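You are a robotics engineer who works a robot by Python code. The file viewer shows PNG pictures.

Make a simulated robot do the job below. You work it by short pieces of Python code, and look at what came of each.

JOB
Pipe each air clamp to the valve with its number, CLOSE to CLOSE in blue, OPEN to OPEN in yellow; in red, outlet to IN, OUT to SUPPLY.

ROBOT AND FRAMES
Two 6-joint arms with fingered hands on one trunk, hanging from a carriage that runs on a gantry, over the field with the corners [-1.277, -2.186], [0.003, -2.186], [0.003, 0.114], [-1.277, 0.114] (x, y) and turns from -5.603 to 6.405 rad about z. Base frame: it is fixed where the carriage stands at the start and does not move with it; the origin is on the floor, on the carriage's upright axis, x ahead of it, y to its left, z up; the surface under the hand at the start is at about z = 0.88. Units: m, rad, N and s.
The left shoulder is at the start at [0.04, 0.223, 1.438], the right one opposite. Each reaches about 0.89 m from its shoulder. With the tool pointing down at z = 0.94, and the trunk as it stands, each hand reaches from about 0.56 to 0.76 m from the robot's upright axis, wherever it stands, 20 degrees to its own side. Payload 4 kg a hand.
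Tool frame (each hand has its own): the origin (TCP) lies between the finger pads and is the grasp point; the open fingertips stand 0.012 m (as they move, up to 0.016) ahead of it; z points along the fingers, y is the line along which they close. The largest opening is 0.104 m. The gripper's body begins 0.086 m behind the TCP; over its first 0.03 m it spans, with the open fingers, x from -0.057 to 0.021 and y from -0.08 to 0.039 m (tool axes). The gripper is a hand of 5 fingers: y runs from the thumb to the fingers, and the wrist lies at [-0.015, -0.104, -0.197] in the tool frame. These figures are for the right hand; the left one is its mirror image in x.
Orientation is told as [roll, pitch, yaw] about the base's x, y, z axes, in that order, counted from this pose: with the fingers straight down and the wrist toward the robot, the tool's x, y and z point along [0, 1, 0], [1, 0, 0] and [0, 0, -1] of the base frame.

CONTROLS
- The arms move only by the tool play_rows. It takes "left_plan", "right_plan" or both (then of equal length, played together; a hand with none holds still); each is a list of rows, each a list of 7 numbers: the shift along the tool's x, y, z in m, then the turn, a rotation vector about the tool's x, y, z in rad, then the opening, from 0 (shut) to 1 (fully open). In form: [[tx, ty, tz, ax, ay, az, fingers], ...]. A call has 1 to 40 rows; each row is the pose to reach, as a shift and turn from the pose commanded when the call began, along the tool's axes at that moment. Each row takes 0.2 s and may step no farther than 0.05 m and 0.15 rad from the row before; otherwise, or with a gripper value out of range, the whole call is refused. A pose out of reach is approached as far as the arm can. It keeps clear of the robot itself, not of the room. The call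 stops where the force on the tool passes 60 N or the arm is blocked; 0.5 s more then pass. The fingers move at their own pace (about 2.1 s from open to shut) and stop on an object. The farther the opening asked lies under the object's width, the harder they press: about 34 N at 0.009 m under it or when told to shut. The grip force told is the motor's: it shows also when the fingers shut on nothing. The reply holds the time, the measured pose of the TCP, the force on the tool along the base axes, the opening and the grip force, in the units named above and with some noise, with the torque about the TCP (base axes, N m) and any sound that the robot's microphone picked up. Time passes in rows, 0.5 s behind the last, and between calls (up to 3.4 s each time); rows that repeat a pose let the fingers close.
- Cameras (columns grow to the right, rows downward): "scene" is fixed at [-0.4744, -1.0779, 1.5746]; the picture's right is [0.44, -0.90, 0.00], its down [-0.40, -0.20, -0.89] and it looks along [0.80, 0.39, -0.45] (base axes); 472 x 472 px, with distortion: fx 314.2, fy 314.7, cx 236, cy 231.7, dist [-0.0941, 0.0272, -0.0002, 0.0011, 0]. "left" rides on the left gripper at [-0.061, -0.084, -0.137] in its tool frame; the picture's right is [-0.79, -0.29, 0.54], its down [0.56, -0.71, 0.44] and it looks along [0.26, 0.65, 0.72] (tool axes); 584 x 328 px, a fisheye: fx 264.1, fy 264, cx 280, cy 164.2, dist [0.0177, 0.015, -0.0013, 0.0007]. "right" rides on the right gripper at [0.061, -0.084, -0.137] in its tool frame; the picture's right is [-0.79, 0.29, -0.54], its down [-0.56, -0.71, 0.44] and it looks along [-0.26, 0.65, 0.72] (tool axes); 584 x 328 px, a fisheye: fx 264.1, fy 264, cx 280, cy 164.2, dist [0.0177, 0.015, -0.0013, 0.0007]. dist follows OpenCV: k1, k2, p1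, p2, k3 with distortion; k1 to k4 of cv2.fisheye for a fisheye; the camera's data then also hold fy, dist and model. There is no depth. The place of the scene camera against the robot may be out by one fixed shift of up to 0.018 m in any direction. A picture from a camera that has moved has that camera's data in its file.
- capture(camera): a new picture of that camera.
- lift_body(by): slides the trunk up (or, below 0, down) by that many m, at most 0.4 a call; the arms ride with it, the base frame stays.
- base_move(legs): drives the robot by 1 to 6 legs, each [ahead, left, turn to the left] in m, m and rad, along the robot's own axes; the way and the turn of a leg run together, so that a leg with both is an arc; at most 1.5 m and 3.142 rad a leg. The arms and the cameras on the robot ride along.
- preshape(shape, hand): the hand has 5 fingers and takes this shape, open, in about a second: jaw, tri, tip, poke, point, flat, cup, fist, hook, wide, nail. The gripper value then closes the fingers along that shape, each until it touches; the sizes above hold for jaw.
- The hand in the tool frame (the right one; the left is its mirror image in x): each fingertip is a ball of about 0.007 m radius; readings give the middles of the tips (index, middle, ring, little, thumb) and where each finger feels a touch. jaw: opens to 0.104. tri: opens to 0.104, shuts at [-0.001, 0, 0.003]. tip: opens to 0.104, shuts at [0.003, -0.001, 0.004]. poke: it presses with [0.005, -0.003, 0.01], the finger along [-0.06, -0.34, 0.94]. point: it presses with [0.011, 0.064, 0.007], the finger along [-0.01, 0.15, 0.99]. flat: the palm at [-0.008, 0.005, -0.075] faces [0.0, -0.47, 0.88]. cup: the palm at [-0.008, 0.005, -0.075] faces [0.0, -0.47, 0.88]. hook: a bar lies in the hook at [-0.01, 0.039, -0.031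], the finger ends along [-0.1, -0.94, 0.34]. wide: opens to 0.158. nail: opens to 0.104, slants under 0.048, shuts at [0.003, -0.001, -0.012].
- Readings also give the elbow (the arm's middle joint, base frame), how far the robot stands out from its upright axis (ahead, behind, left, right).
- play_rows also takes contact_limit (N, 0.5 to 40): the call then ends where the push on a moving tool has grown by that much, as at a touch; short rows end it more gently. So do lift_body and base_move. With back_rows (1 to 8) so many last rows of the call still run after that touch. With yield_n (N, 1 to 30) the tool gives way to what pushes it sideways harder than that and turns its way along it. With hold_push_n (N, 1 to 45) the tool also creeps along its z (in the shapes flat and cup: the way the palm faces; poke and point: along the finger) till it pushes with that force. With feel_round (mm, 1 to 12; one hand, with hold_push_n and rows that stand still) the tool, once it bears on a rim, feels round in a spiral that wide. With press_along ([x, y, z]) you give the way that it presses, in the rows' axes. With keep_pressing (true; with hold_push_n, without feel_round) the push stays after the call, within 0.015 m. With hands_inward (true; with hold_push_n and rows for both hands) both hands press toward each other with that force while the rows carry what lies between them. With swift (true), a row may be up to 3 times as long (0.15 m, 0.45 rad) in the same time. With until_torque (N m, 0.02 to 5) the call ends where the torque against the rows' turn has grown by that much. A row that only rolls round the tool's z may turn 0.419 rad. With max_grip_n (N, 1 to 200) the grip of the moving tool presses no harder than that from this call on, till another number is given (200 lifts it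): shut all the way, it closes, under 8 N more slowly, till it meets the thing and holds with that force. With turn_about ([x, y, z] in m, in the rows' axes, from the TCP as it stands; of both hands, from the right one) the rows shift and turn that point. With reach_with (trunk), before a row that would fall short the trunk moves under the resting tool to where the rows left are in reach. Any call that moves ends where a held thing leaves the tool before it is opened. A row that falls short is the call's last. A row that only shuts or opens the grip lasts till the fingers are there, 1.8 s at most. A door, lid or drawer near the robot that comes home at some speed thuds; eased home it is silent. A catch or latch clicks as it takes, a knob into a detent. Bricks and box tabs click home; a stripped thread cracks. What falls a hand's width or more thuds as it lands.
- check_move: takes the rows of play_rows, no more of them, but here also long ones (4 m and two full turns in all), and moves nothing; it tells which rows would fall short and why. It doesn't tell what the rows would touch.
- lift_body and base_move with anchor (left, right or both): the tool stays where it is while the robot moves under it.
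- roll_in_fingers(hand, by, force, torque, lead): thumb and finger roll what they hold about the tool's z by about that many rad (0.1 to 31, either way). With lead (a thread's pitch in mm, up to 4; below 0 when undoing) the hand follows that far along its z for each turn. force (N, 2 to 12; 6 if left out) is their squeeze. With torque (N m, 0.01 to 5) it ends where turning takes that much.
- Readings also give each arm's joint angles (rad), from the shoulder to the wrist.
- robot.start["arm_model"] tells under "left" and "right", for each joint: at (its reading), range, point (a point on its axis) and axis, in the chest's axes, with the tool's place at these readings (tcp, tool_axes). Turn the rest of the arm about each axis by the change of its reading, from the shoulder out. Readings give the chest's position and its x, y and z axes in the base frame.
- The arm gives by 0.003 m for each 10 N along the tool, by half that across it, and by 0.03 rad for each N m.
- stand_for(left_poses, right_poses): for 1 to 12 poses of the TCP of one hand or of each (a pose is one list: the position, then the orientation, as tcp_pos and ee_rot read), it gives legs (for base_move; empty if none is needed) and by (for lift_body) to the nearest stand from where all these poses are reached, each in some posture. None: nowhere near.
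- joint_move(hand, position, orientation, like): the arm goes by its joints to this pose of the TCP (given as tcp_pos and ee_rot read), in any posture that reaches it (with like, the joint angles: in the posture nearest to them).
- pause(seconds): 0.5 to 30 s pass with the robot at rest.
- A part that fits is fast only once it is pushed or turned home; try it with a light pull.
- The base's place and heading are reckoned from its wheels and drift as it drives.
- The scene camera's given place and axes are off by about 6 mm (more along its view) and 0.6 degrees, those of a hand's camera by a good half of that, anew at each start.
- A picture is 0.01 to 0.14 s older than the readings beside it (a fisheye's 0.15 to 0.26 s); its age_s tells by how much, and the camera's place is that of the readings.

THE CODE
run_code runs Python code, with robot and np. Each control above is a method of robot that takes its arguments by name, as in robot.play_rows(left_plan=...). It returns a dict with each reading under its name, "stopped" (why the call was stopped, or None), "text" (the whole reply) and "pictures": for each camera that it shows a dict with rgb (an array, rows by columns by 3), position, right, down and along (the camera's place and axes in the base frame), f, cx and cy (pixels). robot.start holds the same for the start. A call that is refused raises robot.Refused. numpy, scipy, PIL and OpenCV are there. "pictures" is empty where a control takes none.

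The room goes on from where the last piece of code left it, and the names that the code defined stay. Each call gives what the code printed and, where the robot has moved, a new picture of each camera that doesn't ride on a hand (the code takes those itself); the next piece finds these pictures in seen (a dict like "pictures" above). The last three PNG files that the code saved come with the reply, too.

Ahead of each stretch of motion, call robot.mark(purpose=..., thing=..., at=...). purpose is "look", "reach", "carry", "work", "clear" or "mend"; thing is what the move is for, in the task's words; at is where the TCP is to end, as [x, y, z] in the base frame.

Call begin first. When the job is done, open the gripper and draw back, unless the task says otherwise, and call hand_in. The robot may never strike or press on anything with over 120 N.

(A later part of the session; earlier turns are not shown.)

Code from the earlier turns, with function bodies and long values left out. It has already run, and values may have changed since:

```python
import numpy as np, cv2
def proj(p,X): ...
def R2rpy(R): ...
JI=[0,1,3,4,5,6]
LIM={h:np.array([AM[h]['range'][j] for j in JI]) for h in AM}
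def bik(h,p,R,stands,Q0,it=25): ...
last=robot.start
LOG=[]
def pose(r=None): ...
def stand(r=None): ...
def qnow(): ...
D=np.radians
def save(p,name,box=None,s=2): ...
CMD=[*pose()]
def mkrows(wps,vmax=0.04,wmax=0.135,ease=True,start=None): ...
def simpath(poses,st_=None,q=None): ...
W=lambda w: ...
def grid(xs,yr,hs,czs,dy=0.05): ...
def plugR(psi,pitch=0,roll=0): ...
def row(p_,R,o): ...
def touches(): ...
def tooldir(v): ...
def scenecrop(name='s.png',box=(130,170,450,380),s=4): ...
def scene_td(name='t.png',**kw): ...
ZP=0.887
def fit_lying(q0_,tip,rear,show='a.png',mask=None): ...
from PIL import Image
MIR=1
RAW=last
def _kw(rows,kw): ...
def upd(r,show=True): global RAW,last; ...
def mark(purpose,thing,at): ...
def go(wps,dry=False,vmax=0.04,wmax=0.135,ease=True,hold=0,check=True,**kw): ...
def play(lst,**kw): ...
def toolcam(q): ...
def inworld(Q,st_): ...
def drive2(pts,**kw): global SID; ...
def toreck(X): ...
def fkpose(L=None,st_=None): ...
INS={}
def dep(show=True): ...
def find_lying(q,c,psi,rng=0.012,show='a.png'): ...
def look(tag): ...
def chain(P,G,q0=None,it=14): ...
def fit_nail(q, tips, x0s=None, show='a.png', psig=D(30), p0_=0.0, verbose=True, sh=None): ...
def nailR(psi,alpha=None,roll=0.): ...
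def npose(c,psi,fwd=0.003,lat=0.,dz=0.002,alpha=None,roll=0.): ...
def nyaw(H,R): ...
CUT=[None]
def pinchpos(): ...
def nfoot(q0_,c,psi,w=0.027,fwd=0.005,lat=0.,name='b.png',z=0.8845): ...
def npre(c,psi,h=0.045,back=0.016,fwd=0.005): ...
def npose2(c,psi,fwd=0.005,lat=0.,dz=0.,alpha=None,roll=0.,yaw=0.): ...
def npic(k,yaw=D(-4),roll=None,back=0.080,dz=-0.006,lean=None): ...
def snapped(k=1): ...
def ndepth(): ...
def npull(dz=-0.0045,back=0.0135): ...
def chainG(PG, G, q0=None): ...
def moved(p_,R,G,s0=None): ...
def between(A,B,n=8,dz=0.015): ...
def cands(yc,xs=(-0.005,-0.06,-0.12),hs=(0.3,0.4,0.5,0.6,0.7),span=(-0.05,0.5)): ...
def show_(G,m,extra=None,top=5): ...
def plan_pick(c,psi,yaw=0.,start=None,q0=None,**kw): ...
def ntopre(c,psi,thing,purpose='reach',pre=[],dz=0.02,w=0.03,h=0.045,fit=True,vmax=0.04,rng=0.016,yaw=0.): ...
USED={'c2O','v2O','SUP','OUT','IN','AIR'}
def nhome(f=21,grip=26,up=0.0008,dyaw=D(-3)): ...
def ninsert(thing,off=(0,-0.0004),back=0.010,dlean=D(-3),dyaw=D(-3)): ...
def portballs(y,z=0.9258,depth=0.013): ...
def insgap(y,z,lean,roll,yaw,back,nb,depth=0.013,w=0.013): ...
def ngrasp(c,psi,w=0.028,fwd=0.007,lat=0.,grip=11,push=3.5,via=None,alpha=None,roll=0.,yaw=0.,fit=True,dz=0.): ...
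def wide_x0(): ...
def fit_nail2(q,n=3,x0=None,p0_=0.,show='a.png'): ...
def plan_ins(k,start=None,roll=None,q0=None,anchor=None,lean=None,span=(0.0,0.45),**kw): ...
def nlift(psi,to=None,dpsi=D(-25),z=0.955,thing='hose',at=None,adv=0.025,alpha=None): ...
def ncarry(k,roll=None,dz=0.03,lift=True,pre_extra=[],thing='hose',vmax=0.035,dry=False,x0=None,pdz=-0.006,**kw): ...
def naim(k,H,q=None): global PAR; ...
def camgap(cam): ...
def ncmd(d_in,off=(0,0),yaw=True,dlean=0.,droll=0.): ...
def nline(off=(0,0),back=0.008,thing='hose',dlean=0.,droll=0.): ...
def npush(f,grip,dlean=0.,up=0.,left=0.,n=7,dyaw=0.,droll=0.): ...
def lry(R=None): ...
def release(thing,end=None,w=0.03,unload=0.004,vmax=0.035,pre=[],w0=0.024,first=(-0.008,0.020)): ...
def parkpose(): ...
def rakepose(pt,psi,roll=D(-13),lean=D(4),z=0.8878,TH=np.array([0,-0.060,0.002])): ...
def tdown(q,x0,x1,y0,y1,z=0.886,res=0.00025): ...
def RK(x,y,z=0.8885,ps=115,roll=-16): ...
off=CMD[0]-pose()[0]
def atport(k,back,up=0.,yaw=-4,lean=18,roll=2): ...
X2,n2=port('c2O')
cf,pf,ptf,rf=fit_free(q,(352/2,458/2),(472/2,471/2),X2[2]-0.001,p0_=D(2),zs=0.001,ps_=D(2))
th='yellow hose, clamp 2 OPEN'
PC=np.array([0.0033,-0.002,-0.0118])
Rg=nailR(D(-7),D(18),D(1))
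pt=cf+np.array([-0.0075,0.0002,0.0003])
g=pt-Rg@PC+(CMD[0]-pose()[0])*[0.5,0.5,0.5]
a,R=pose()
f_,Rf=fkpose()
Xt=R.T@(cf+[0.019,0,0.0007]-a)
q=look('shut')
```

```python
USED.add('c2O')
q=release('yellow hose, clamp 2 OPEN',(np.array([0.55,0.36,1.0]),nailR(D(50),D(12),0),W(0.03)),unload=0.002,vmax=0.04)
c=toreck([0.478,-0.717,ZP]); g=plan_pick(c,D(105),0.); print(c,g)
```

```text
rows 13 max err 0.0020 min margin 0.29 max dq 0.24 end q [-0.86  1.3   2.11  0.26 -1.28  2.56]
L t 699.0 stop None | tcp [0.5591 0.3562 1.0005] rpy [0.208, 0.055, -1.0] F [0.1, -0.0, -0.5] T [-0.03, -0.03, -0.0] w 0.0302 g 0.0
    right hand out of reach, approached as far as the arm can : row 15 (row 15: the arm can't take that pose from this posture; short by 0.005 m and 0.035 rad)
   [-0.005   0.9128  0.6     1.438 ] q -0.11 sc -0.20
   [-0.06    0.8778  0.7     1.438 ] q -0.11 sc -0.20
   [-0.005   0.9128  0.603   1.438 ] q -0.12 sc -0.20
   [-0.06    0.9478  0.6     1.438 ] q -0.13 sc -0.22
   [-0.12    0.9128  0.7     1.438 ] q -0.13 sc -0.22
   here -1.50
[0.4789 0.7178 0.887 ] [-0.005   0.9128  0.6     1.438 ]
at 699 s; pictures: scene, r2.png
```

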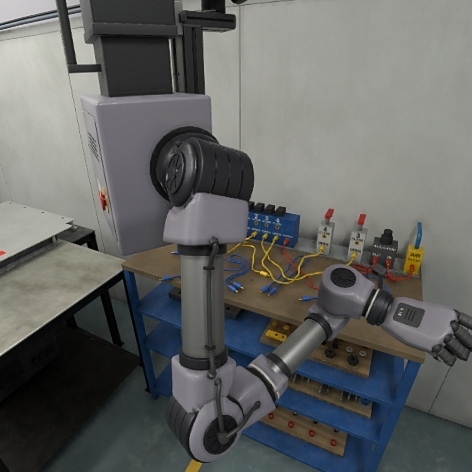

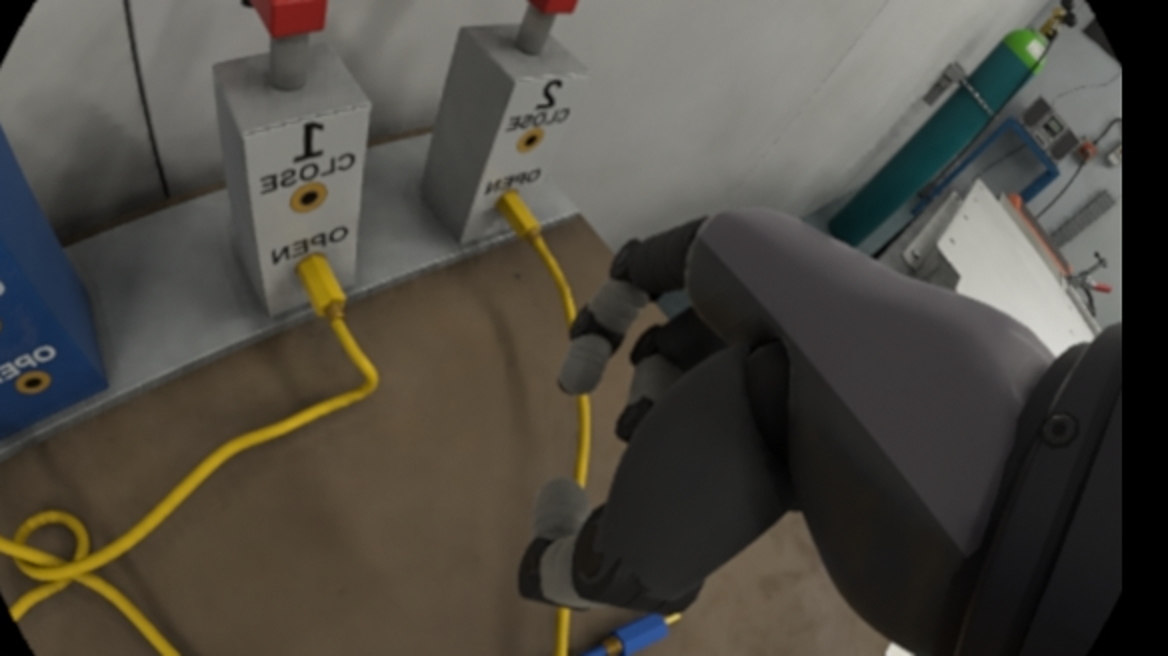

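```python
CMD[:]=pose(); save(q,'s.png',(0,230,110,328),9)
def plan_pick(c,psi,yaw=0.,start=None,q0=None,skip=0,**kw):
    G=cands(c[1],**kw); A=moved(*(start or CMD),G); pre=npre(c,psi+yaw); g=npose2(c,psi,0.006,yaw=yaw); T=lambda x:(np.tile(x[0],(len(G),1)),np.tile(x[1],(len(G),1,1)))
    Rl=nailR(psi+yaw-D(20)); m,Q=chainG([A]+between(A,pre)+[T(g),T((g[0]+[0.02,0,0.06],Rl))],G,q0); return show_(G,m[skip:].min(0),-3*np.maximum(0,A[0][:,0]-0.60))
g=plan_pick(c,D(105),0.,skip=2); print(qnow())
```

```text
[-0.005   0.9128  0.6     1.438 ] q -0.11 sc -0.19
   [-0.005   0.9128  0.603   1.438 ] q -0.11 sc -0.19
   [-0.06    0.8778  0.7     1.438 ] q -0.11 sc -0.19
   [-0.06    0.9478  0.6     1.438 ] q -0.12 sc -0.21
   [-0.06    0.9478  0.603   1.438 ] q -0.12 sc -0.22
   here -1.50
[-0.864  1.328  2.094  0.284 -1.271  2.595]
at 699 s; pictures: s.png
```

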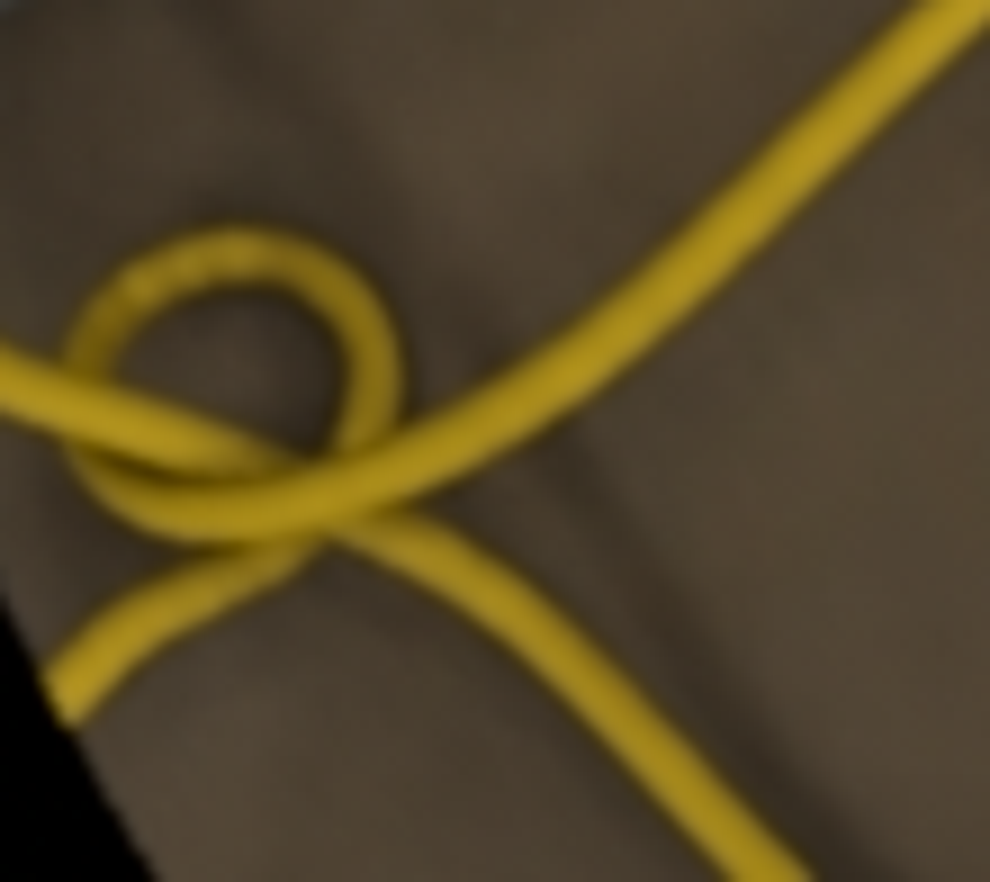

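```python
G=grid((-0.008,-0.03),(0.66,0.95),(0.4,0.5,0.6,0.7),(1.438,),0.025); psi=D(105)
m1,Q=chain([npre(c,psi),npose2(c,psi,0.007,alpha=D(14))],G,q0=np.array([-0.2,0.3,1.8,0.25,-1.0,0.5]))
m2,Q=chain([npic('v1O',roll=D(13)),atport('v1O',0.014,yaw=-15,roll=13)],G,q0=np.array([0.2,0.3,1.3,-0.2,-1.7,2.5]))
m=np.minimum(m1.min(0),m2.min(0)); o=np.argsort(-m)[:8]
for i in o: print(G[i][:3],m1[:,i].round(2),m2[:,i].round(2))
```

```text
[-0.008  0.81   0.6  ] [0.49 0.64] [0.4  0.39]
[-0.008  0.835  0.6  ] [0.48 0.63] [0.43 0.38]
[-0.008  0.86   0.6  ] [0.48 0.62] [0.43 0.37]
[-0.008  0.785  0.6  ] [0.5  0.59] [0.37 0.39]
[-0.008  0.885  0.6  ] [0.46 0.56] [0.43 0.36]
[-0.03   0.735  0.7  ] [0.54 0.58] [0.35 0.34]
[-0.03  0.76  0.7 ] [0.52 0.66] [0.34 0.36]
[-0.008  0.76   0.6  ] [0.52 0.51] [0.34 0.38]
at 699 s; pictures: none, as the robot has not moved
```

```python
th='yellow hose for valve 1 OPEN'
mark('reach',th,c); drive2([(-0.01,0.83,0.6)])
q,c,psi=ntopre(toreck([0.478,-0.717,ZP]),D(105),th,dz=0.0,rng=0.014); Image.fromarray(tdown(q,0.30,0.62,-0.58,-0.88,res=0.0003)).save('t.png')
```

```text
L t 700.8 stop None | tcp [0.5579 0.5386 0.9995] rpy [0.21, 0.056, -1.008] F [0.3, -0.6, 0.3] T [-0.01, -0.02, 0.04] w 0.0302 g 0.0
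stand [-0.0074  0.8271  0.596   1.437 ]
route [0. 0. 0. 0. 0. 0.] q min -1.16 len 0.19 rows 9 clear 0.133
rows 9 max err 0.2129 min margin 0.00 max dq 0.18 end q [-1.15  2.07  2.08 -0.38 -1.    3.  ]
Traceback (most recent call last):
  File "code345", line 3, in <module>
    q,c,psi=ntopre(toreck([0.478,-0.717,ZP]),D(105),th,dz=0.0,rng=0.014); Image.fromarray(tdown(q,0.30,0.62,-0.58,-0.88,res=0.0003)).save('t.png')
            ~~~~~~^^^^^^^^^^^^^^^^^^^^^^^^^^^^^^^^^^^^^^^^^^^^^^^^^^^^^^
  File "code257", line 5, in ntopre
    mark(purpose,thing,npose(c,psi)[0]); go(wps,hold=2,wmax=0.14,vmax=vmax)
                                         ~~^^^^^^^^^^^^^^^^^^^^^^^^^^^^^^^^
  File "code98", line 48, in go
    if not dry and o[:,0].max()>0.003: raise Exception('path out of reach in the model')
                                       ^^^^^^^^^^^^^^^^^^^^^^^^^^^^^^^^^^^^^^^^^^^^^^^^^
Exception: path out of reach in the model
at 701 s; pictures: scene
```

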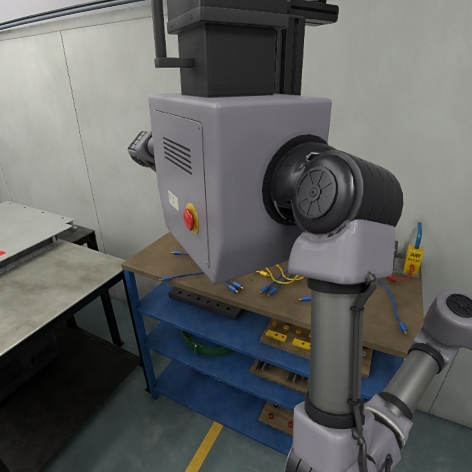

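```python
c=toreck([0.478,-0.717,ZP]); pg,Rg=npre(c,D(105)); print(qnow(),pose()[0],pg, LIM['right'].T)
for wp in [([0.565,0.56,0.965],50),([0.57,0.58,0.96],55),([0.575,0.60,0.965],50),([0.55,0.60,0.95],70),([0.58,0.56,0.97],65)]:
    rows,poses=mkrows([(np.array(wp[0]),nailR(D(wp[1]),D(12)),W(0.03)),(pg,Rg,W(0.03))]); print(wp,end=' '); o=simpath(poses)
print(o[:,3:].round(2))
```

```text
[-0.866  1.335  2.093  0.29  -1.267  2.601] [0.5579 0.5386 0.9995] [0.4881 0.6958 0.9224] [[-1.1519 -0.4014  0.0349 -2.8623 -2.0071 -3.002 ]
 [ 2.9671  2.5656  2.5133  2.8623  2.0071  3.002 ]]
([0.565, 0.56, 0.965], 50) rows 10 max err 0.2129 min margin 0.00 max dq 0.37 end q [-1.15  2.07  2.08 -0.38 -1.    3.  ]
([0.57, 0.58, 0.96], 55) rows 10 max err 0.2129 min margin 0.00 max dq 0.34 end q [-1.15  2.07  2.08 -0.38 -1.    3.  ]
([0.575, 0.6, 0.965], 50) rows 11 max err 0.2129 min margin 0.00 max dq 0.36 end q [-1.15  2.07  2.08 -0.38 -1.    3.  ]
([0.55, 0.6, 0.95], 70) rows 9 max err 0.2129 min margin 0.00 max dq 0.25 end q [-1.15  2.07  2.08 -0.38 -1.    3.  ]
([0.58, 0.56, 0.97], 65) rows 10 max err 0.2129 min margin 0.00 max dq 0.18 end q [-1.15  2.07  2.08 -0.38 -1.    3.  ]
[[-0.99  1.51  2.07  0.29 -1.15  2.75]
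 [-1.1   1.63  2.01  0.24 -1.02  2.84]
 [-1.15  1.73  1.96  0.15 -0.91  2.9 ]
 [-1.15  1.78  1.92  0.05 -0.84  2.94]
 [-1.15  1.82  1.91 -0.07 -0.81  2.98]
 [-1.15  1.87  1.92 -0.17 -0.81  3.  ]
 [-1.15  1.93  1.95 -0.26 -0.84  3.  ]
 [-1.15  1.99  2.   -0.33 -0.9   3.  ]
 [-1.15  2.05  2.05 -0.37 -0.96  3.  ]
 [-1.15  2.07  2.08 -0.38 -1.    3.  ]]
at 701 s; pictures: none, as the robot has not moved
```

```python
pg2=pg+[0,0,0.03]; Qt,e=bik('right',pg2,Rg,[stand()],np.array([-0.2,0.3,1.8,0.25,-1.0,0.5]),60); Qt=Qt[0]; print(Qt,e,JI)
q0=qnow()
for u in np.linspace(0,1,9):
    a_,b_,_=inworld(q0+(Qt-q0)*u,stand()); print(round(u,2),a_[0].round(3),lry(b_[0]))
print(robot.check_move(**_kw([row(pg2,Rg,W(0.03))],{}))['text'])
```

```text
[-0.5165  0.466   2.1312  0.0098 -1.0744  1.0118] [0.] [0, 1, 3, 4, 5, 6]
0.0 [0.557 0.536 0.999] [47.8 12.5 -0.1]
0.12 [0.544 0.548 0.988] [54.4 11.3  2.4]
0.25 [0.531 0.563 0.978] [61.4 10.8  4.4]
0.38 [0.52  0.58  0.969] [68.7 10.9  5.7]
0.5 [0.51  0.6   0.962] [76.1 11.2  6.1]
0.62 [0.502 0.621 0.957] [83.5 11.5  5.7]
0.75 [0.496 0.645 0.953] [90.8 11.6  4.4]
0.88 [0.491 0.67  0.952] [98.  11.1  2.5]
1.0 [0.488 0.696 0.952] [105.  10.  -0.]
every row is in reach
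left fingertips at the last pose, as now bent (base frame): [[0.51, -0.702, 0.965], [0.486, -0.678, 0.998], [0.483, -0.661, 1.004], [0.481, -0.644, 1.008], [0.466, -0.694, 0.967]]
at 701 s; pictures: scene
```

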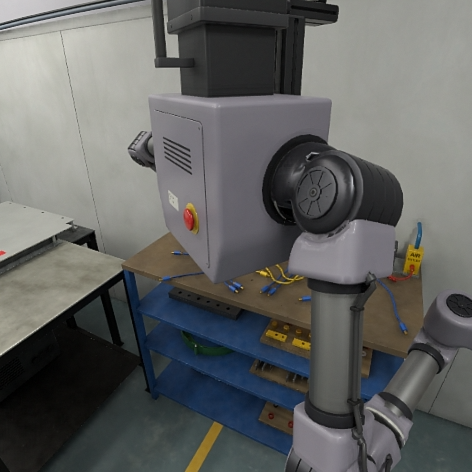

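```python
def jmove(p_,R,seed):
    Qt,e=bik('right',p_,R,[stand()],np.array(seed),60); assert e[0]<1e-3; like=np.zeros(7); like[JI]=Qt[0]; like[2]=last['right_joint angles'][2]
    pos=np.array(p_)*[1,MIR,1]; ori=np.array(R2rpy(R))*[MIR,1,MIR]
    r=upd(robot.joint_move(hand='right' if MIR>0 else 'left',position=[float(v) for v in pos],orientation=[float(v) for v in ori],like=[float(v) for v in like])); CMD[:]=[np.array(p_),R]; return r
print(RAW['left_ee_rot'],last['right_ee_rot'],RAW['left_joint angles'])
mark('reach',th,npose(c,D(105))[0]); jmove(pg+[0,0,0.003],Rg,Qt); print(qnow())
q=look('pre'); save(q,'r2.png'); c,psi=find_lying(q,c,D(105),rng=0.014); nfoot(q,c,psi); Image.fromarray(tdown(q,0.30,0.62,-0.58,-0.88,res=0.0003)).save('t.png')
```

```text
[-0.21, 0.056, 1.008] [0.21, 0.056, -1.008] [-0.866, 1.335, 0.0, 2.093, 0.29, -1.267, 2.601]
L t 703.2 stop None | tcp [0.4884 0.6965 0.9252] rpy [0.165, 0.049, -0.016] F [-0.6, 0.5, 0.1] T [-0.05, 0.04, 0.03] w 0.0302 g 0.1
[-0.503  0.414  2.046 -0.017 -1.004  0.979]
lying [0.4766 0.7194] dz -0.0 psi,pitch,roll [100.7   0.6  22.1] rms 7.6
at 703 s; pictures: scene, a.png, b.png, t.png
```

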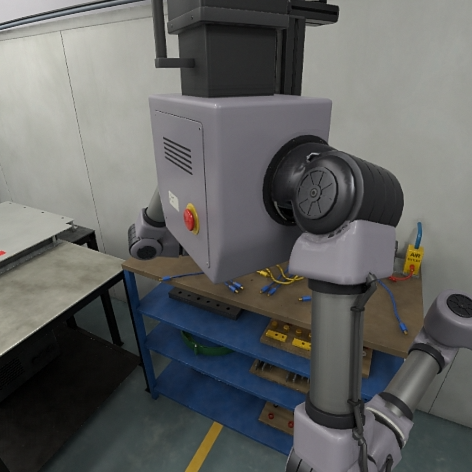

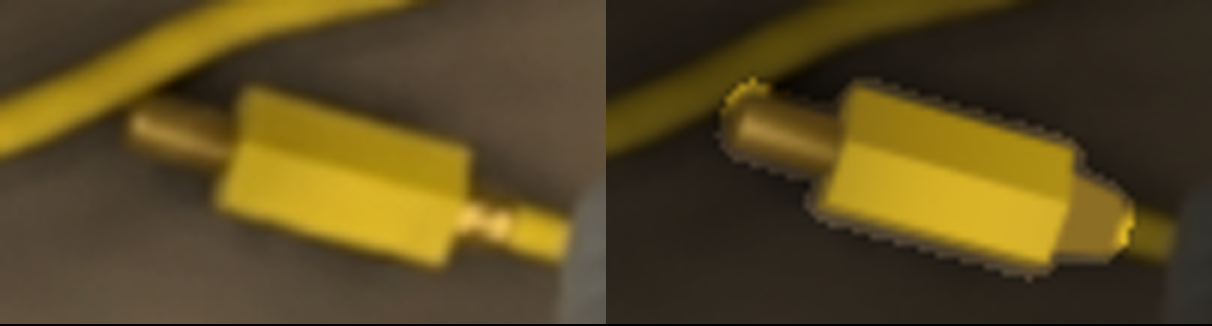

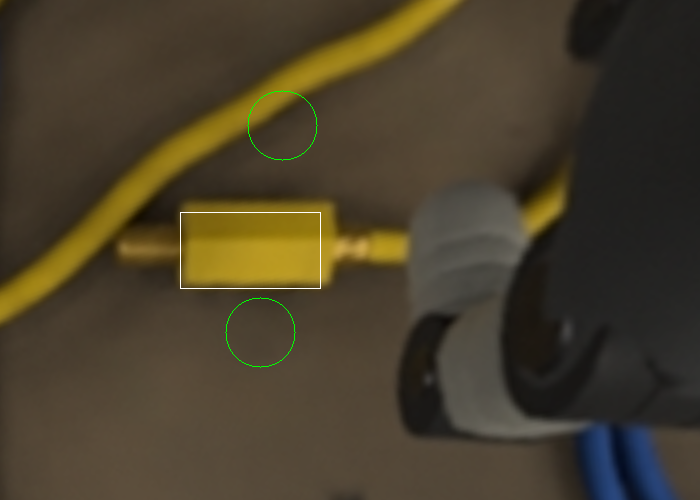

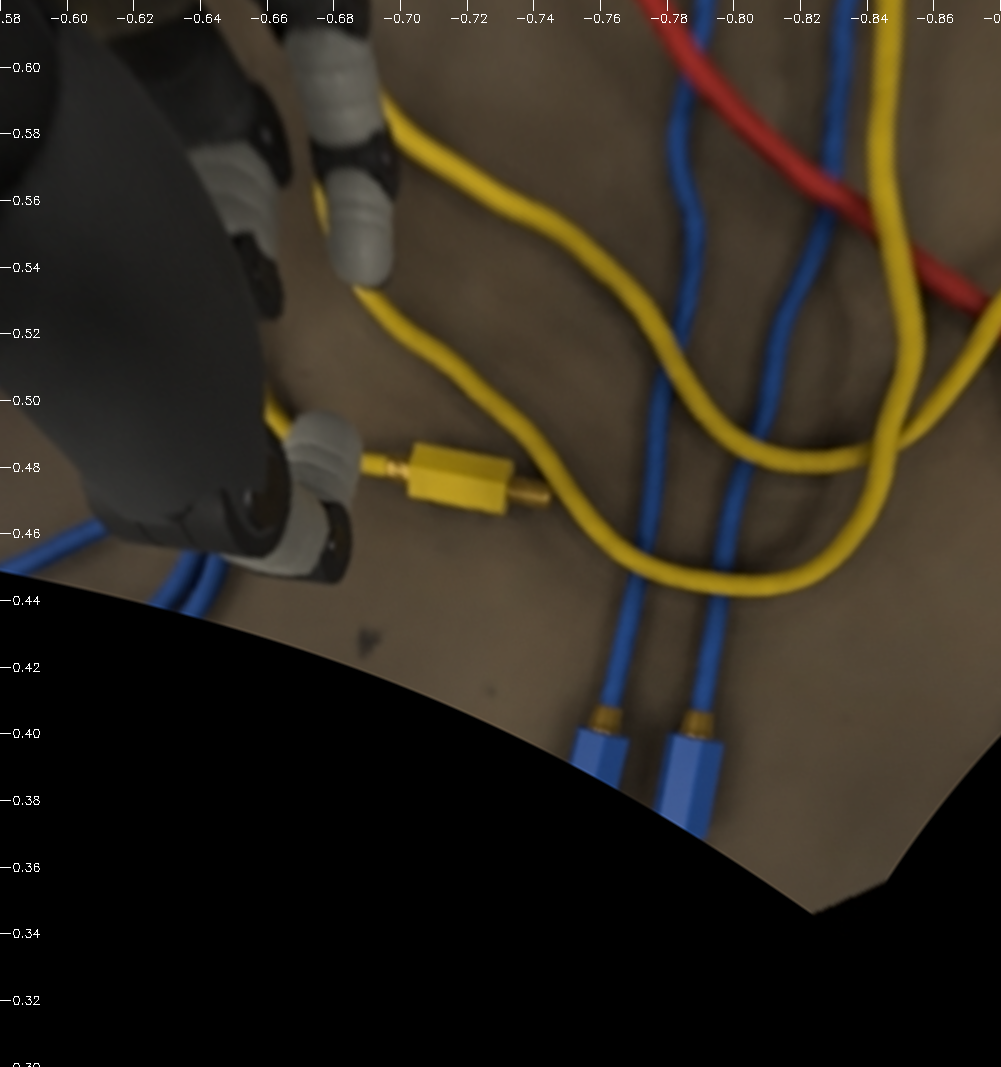

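```python
B=plugR(psi); tI=np.array([0.008,0.0205,-0.0117])
def byindex(f,l,z,roll,yaw=0): 
    R=nailR(psi+D(yaw),D(14),D(roll)); return (np.r_[c[:2],z]+B@[f,l,0]-R@tI+off*0.5,R,W(0.028))
off=CMD[0]-pose()[0]; off[2]=0
go([byindex(-0.008,-0.019,0.908,-5),byindex(-0.008,-0.018,0.8925,-5),byindex(-0.008,-0.006,0.8915,-4),byindex(-0.009,0.003,0.889,-2),byindex(-0.009,0.0,0.888,-1)],vmax=0.012,hold=1); touches()
q=look('down'); save(q,'r2.png')
```

```text
rows 9 max err 0.0000 min margin 0.47 max dq 0.06 end q [-0.54  0.25  1.93 -0.14 -0.83  1.02]
L t 705.5 stop None | tcp [0.4562 0.7076 0.8755] rpy [0.244, 0.052, -0.084] F [0.5, -0.0, 0.4] T [0.01, -0.01, -0.02] w 0.0294 g 0.0
tips tool [ 0.0077  0.02   -0.0126 -0.     -0.0218 -0.0129] world [0.4772 0.7103 0.8885 0.4349 0.7063 0.8891]
at 706 s; pictures: scene, r2.png
```

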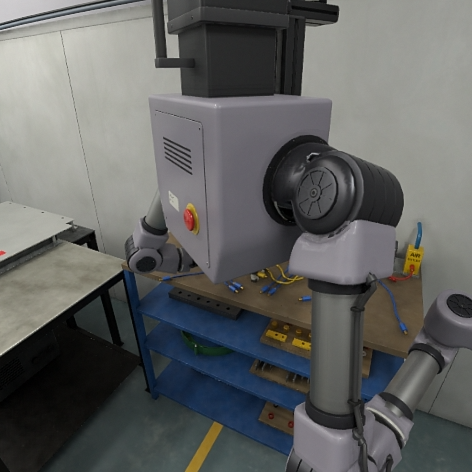

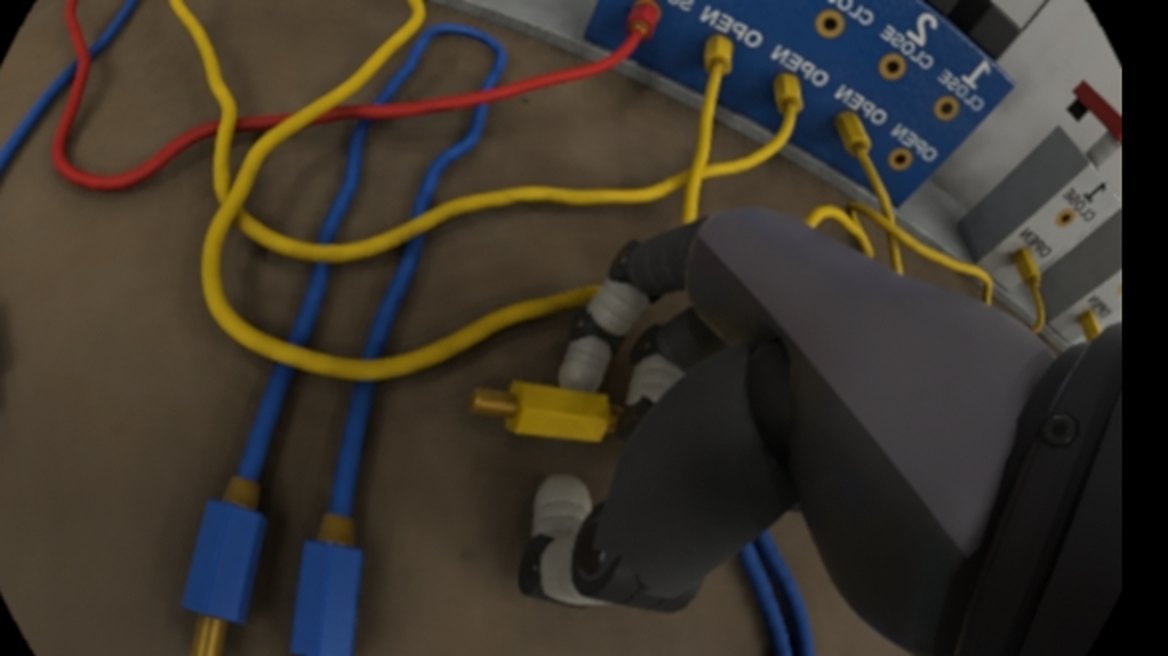

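```python
c1,ps1=fit_lying(q,(473/2,401/2),(610/2,420/2),show=None); print((c1-c)@B*1000)
a,R=CMD[0].copy(),CMD[1].copy(); dl=-B[:,1]*0.003-B[:,0]*0.002
play([(a+dl*0.5,R,W(0.028))]+[(a+dl,R,W(0.028))]+[(a+dl,R,0.0)]*5,max_grip_n=11,hold_push_n=4.5,press_along=tooldir([0,0,-1]))
if last['right_grip_force']<2.4: play([(CMD[0].copy(),CMD[1].copy(),0.0)]*3)
touches(); q=look('shut'); save(q,'r2.png'); H=fit_nail2(q,p0_=D(-14))
```

```text
lying [0.4633 0.7151] dz 0.1 psi,pitch,roll [105.3   1.2  58.5] rms 3.6
[-1.7694 13.887   0.1842]
L t 707.7 stop None | tcp [0.4601 0.7075 0.8746] rpy [0.245, 0.047, -0.084] F [-0.7, 0.8, 4.0] T [-0.03, 0.0, -0.06] w 0.0111 g 11.2
    right_mean force : [0.25, 0.16, 4.23]
tips tool [ 0.0062  0.0089 -0.0129  0.0002 -0.015  -0.0138] world [0.4699 0.7096 0.8882 0.4455 0.7056 0.8887]
  touch 0 [0.0064, 0.0058, -0.0119] rel [ 0.0002 -0.0031  0.001 ] world [0.4668 0.7103 0.8874]
  touch 4 [0.0008, -0.0087, -0.012] rel [0.0006 0.0063 0.0018] world [0.4518 0.7061 0.8868]
in pinch fwd,lat,up [ 5.9 -1.9  0. ] yaw,pitch,roll [  9.7 -13.6  12.3] rms 6.3 tip [35.3 -6.6 -5.6]
at 708 s; pictures: scene, r2.png, a.png
```

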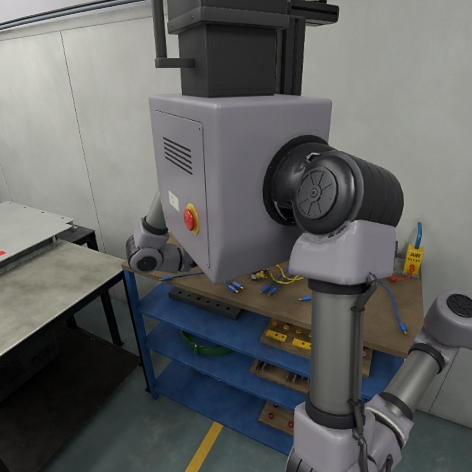

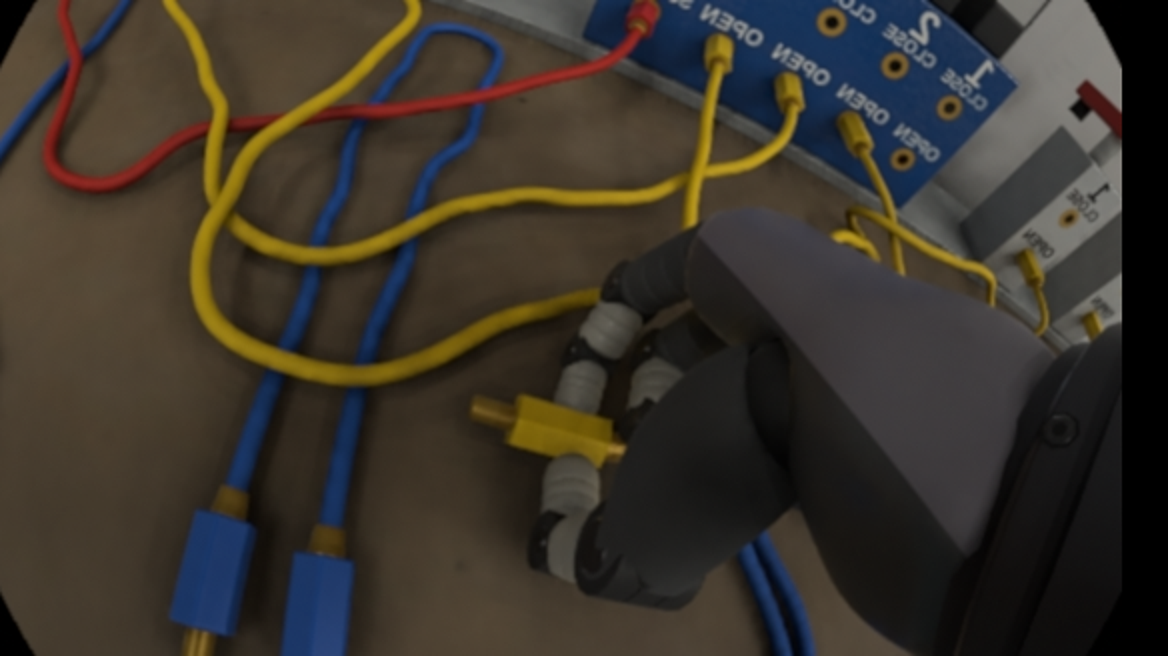

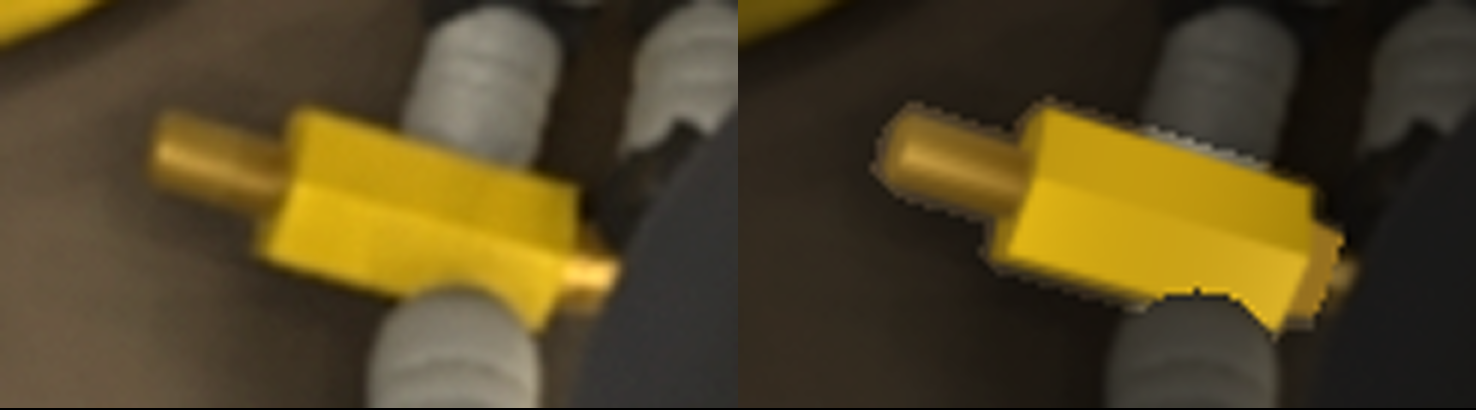

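```python
k='v1O'
q,H=ncarry(k,roll=D(11),lift=True,dz=0.02,thing=th,x0=H['x'],lean=D(17),vmax=0.032,pdz=0.004)
q,H=naim(k,H,q)
```

```text
route [0. 0. 0. 0. 0. 0.] q min 0.36 len 0.30 rows 16 clear 0.023
rows 16 max err 0.0000 min margin 0.36 max dq 0.14 end q [-0.02  0.64  1.46  0.25 -1.64  2.56]
L t 711.5 stop None | tcp [0.6319 0.5302 0.9144] rpy [0.229, 0.264, -1.921] F [-1.2, -0.4, 0.3] T [-0.02, 0.0, -0.0] w 0.0102 g 4.9
    right_mean force : [-0.27, 0.26, 0.55]
tips tool [ 0.0069  0.0101 -0.0114 -0.0005 -0.0149 -0.0132] world [0.6313 0.5165 0.924  0.6324 0.5418 0.9306]
  touch 0 [0.0054, 0.0053, -0.013] rel [-0.0015 -0.0048 -0.0016] world [0.6311 0.5212 0.9264]
  touch 4 [0.0014, -0.0095, -0.0136] rel [ 0.0019  0.0054 -0.0004] world [0.6322 0.5361 0.93  ]
in pinch fwd,lat,up [ 6.2 -1.1  0.1] yaw,pitch,roll [ 11.6 -13.    4.8] rms 4.2 tip [35.3 -7.9 -4.9]
   world dir [ 0.9861 -0.1585  0.0493]
   v1O [149.  209.6] shift [-0.  -1.7] score 8.7
   v1C [124.5 186.6] shift [-0.  -1.9] score 13.2
   v2C [108.1 310.8] shift [-0.1 -2.5] score 11.1
   tip - port (in, left, up) mm [-49.7  -8.6   3.4]
   world yaw,pitch [-9.4  2.8] e [-0.   0.   0.2  0.5 -0.2 -0. ] stand [-0.9 -0.9  1.3]
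at 712 s; pictures: scene, r2.png, a.png, b.png
```

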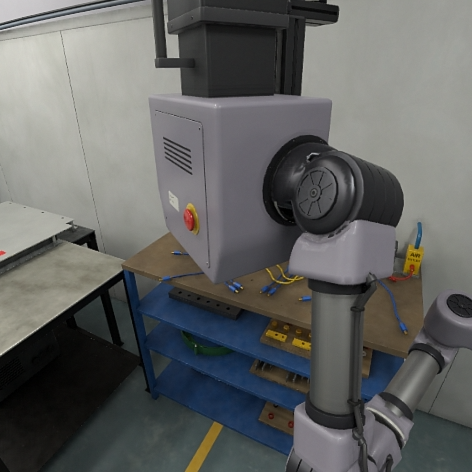

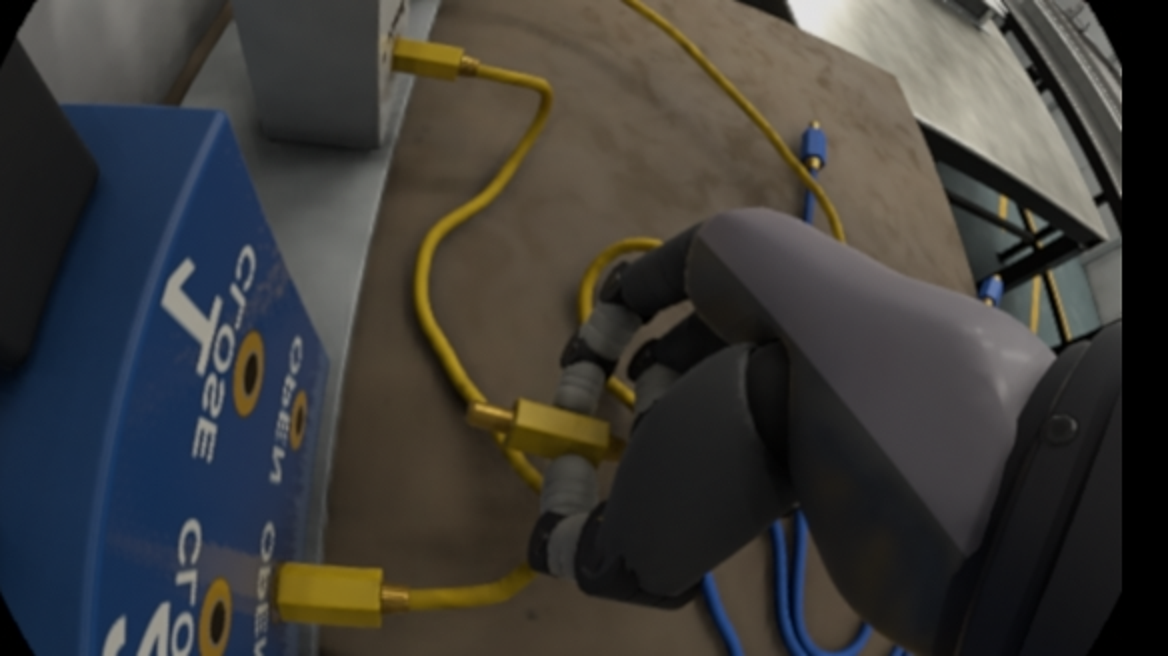

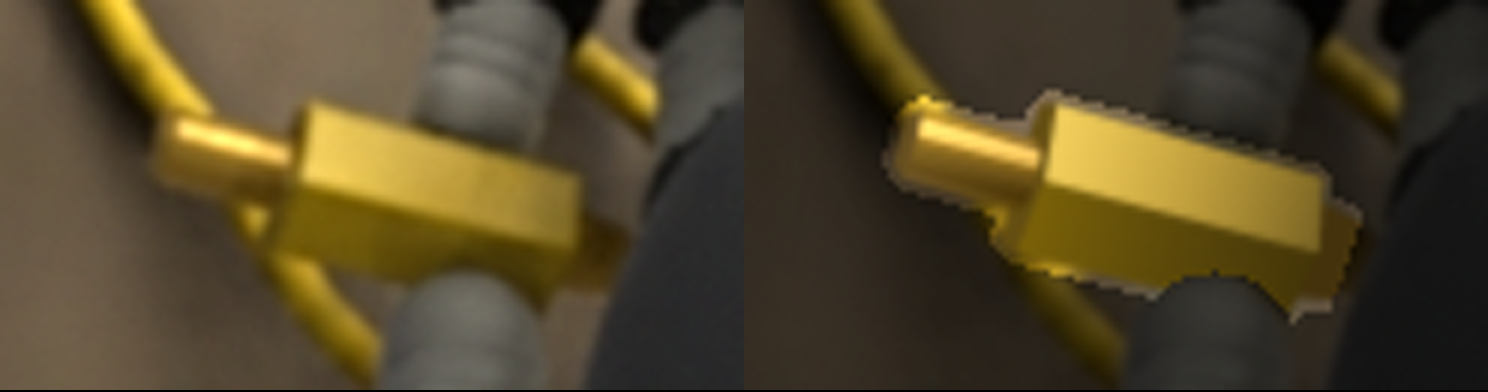

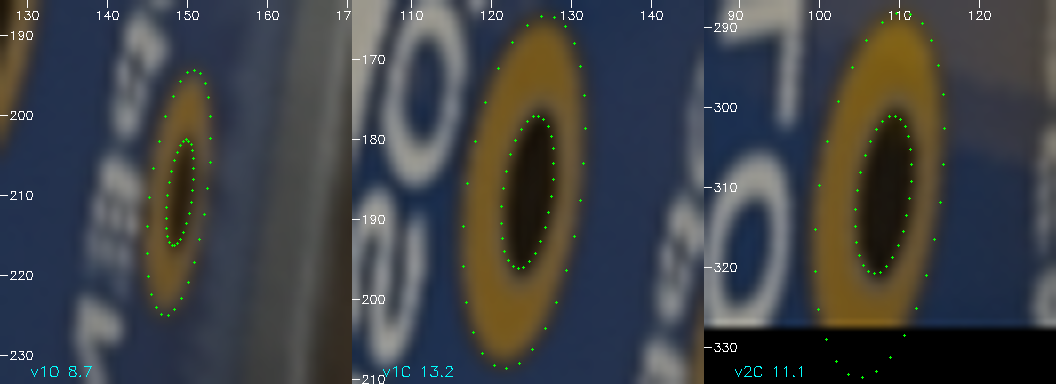

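```python
q,H=nline(off=(0,-0.0002),back=0.009,thing=th,dlean=D(2)); print(lry()); touches()
```

```text
L t 712.8 stop None | tcp [0.6727 0.5332 0.911 ] rpy [0.261, 0.273, -1.747] F [0.0, 0.3, -0.2] T [0.02, 0.01, -0.0] w 0.0102 g 4.9
in pinch fwd,lat,up [ 5.2 -1.3  0.3] yaw,pitch,roll [ 10.9 -17.4   0.7] sd [0.4 0.6] rms 4.6 tip [34.8 -6.7 -2.3]
   world yaw,pitch [0.4 0.2]
   tip - port (in, left, up) mm [-8.4 -1.4 -3.3]
[ 5.6 18.6 11. ]
tips tool [ 0.0069  0.0101 -0.0114  0.0014 -0.0144 -0.012 ] world [0.6741 0.5196 0.9206 0.6728 0.544  0.9264]
  touch 0 [0.0069, 0.0046, -0.0127] rel [ 0.     -0.0055 -0.0013] world [0.6746 0.5245 0.9233]
  touch 4 [0.0009, -0.009, -0.0127] rel [-0.0005  0.0054 -0.0007] world [0.6713 0.5388 0.9255]
at 713 s; pictures: scene, r2.png, a.png
```

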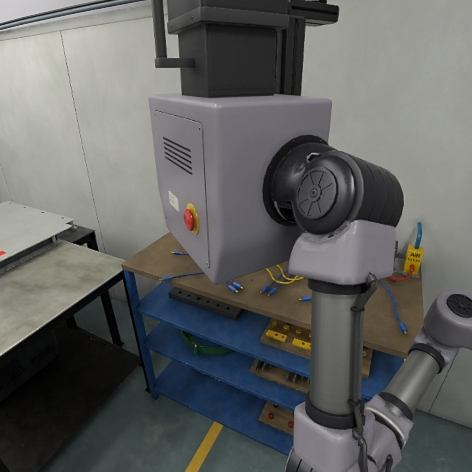

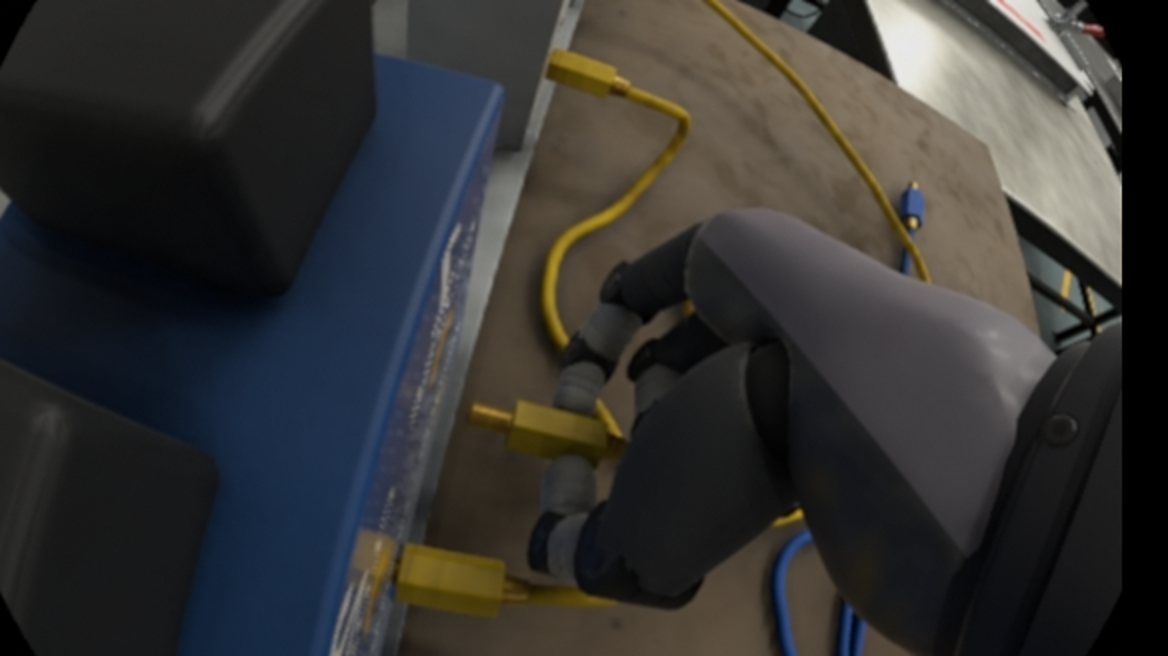

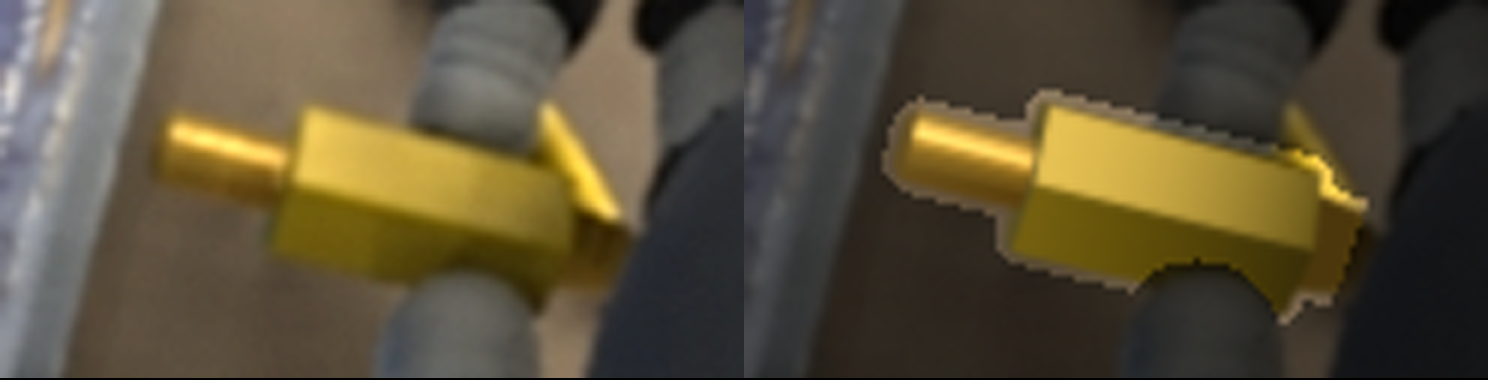

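```python
Hh=dict(H); Hh['tip']=np.array([0.0349,-0.0071,-0.0031]); INS['H']=Hh; o=dep()/1000; nn=INS['n']
a,R=CMD[0].copy(),CMD[1].copy(); p1=a+(0.0-o[2])*INS['z']-o[1]*INS['l']
N=6; play([(p1+nn*0.002,R,0.0)]+[(p1+nn*(0.002+(0.005-o[0])*i/N),R,0.0) for i in range(1,N+1)],contact_limit=2.5); o=dep(); pinchpos(); touches(); q=look('in'); save(q,'r2.png')
```

```text
tip - port (in, left, up) mm [-8.5 -1.2 -2.5]
L t 714.8 stop stopped in row 7 (left hand): the force on the tool changed by as much as was asked; the commanded pose now lies on the row's line, as far along as the tool got | tcp [0.6822 0.5329 0.9138] rpy [0.263, 0.275, -1.747] F [0.2, 0.5, 0.7] T [-0.03, 0.03, 0.01] w 0.0097 g 7.9
    stopped in row 7 (left hand) : the force on the tool changed by as much as was asked; the commanded pose now lies on the row's line, as far along as the tool got
   tip - port (in, left, up) mm [ 1.1 -0.6 -0.6]
   pinch - port: by TCP [-33.3   3.1   2.9] by joints [-32.1   0.7   0.5] tips x [6.6 0.9]
tips tool [ 0.0066  0.0087 -0.0134  0.0009 -0.0145 -0.0141] world [0.6829 0.5202 0.9255 0.6812 0.5434 0.9311]
  touch 0 [0.0064, 0.0054, -0.0127] rel [-0.0002 -0.0033  0.0007] world [0.6835 0.5236 0.9257]
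  touch 4 [0.0006, -0.0095, -0.0145] rel [-0.0003  0.005  -0.0004] world [0.68   0.5387 0.93  ]
at 715 s; pictures: scene, r2.png
```

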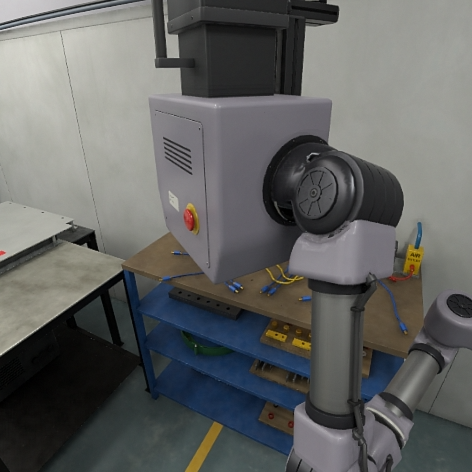

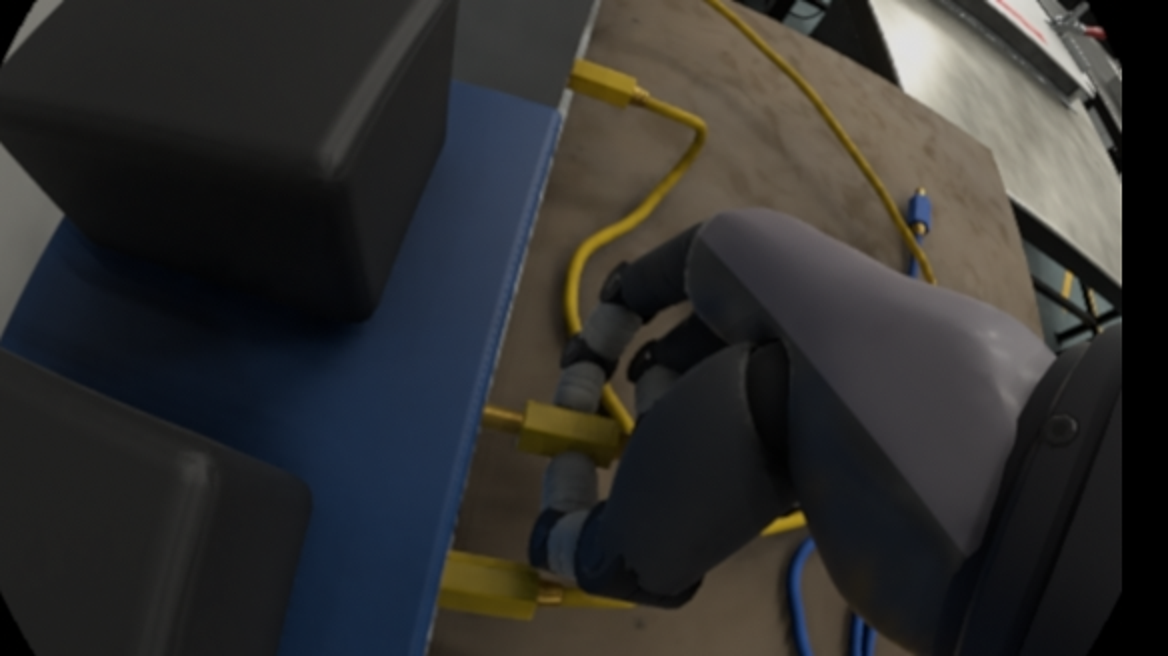

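```python
CUT[0]=247; tp=np.mean([np.array(L['right_fingertips']) for L in LOG[-4:]],0)
for x0 in (np.array([0.003,-0.001,0.0,D(11),D(-17),D(2)]),np.array([0.003,-0.001,0.0,D(13),D(-22),D(2)])):
    H2=fit_nail(q,tp,x0s=[x0],p0_=D(-17)); INS['H']=H2; dep(); print(np.degrees(nyaw(H2,pose()[1])))
CUT[0]=None
a,R=fkpose(st_=INS['st']); tc=toolcam(q); Xt=R.T@(INS['X']-a); print('port px',proj(tc,Xt),'tip px',proj(tc,H2['tip']))
save(q,'s.png',(215,185,325,245),10)
```

```text
in pinch fwd,lat,up [ 2.3 -1.3  2.5] yaw,pitch,roll [ 10.6 -21.3  -1.3] sd [0.5 0.8] rms 3.6 tip [31.7 -6.5 -4.4]
   tip - port (in, left, up) mm [-2.4 -0.7 -0.3]
[ 0.921  -3.5903]
in pinch fwd,lat,up [ 2.2 -1.3  2.6] yaw,pitch,roll [ 10.3 -21.6  -1.5] sd [0.5 0.8] rms 3.6 tip [31.7 -6.4 -4.4]
   tip - port (in, left, up) mm [-2.5 -0.7 -0.4]
[ 0.7322 -3.9139]
port px [235.1653 206.4612] tip px [239.4244 206.4723]
at 715 s; pictures: a.png, s.png
```

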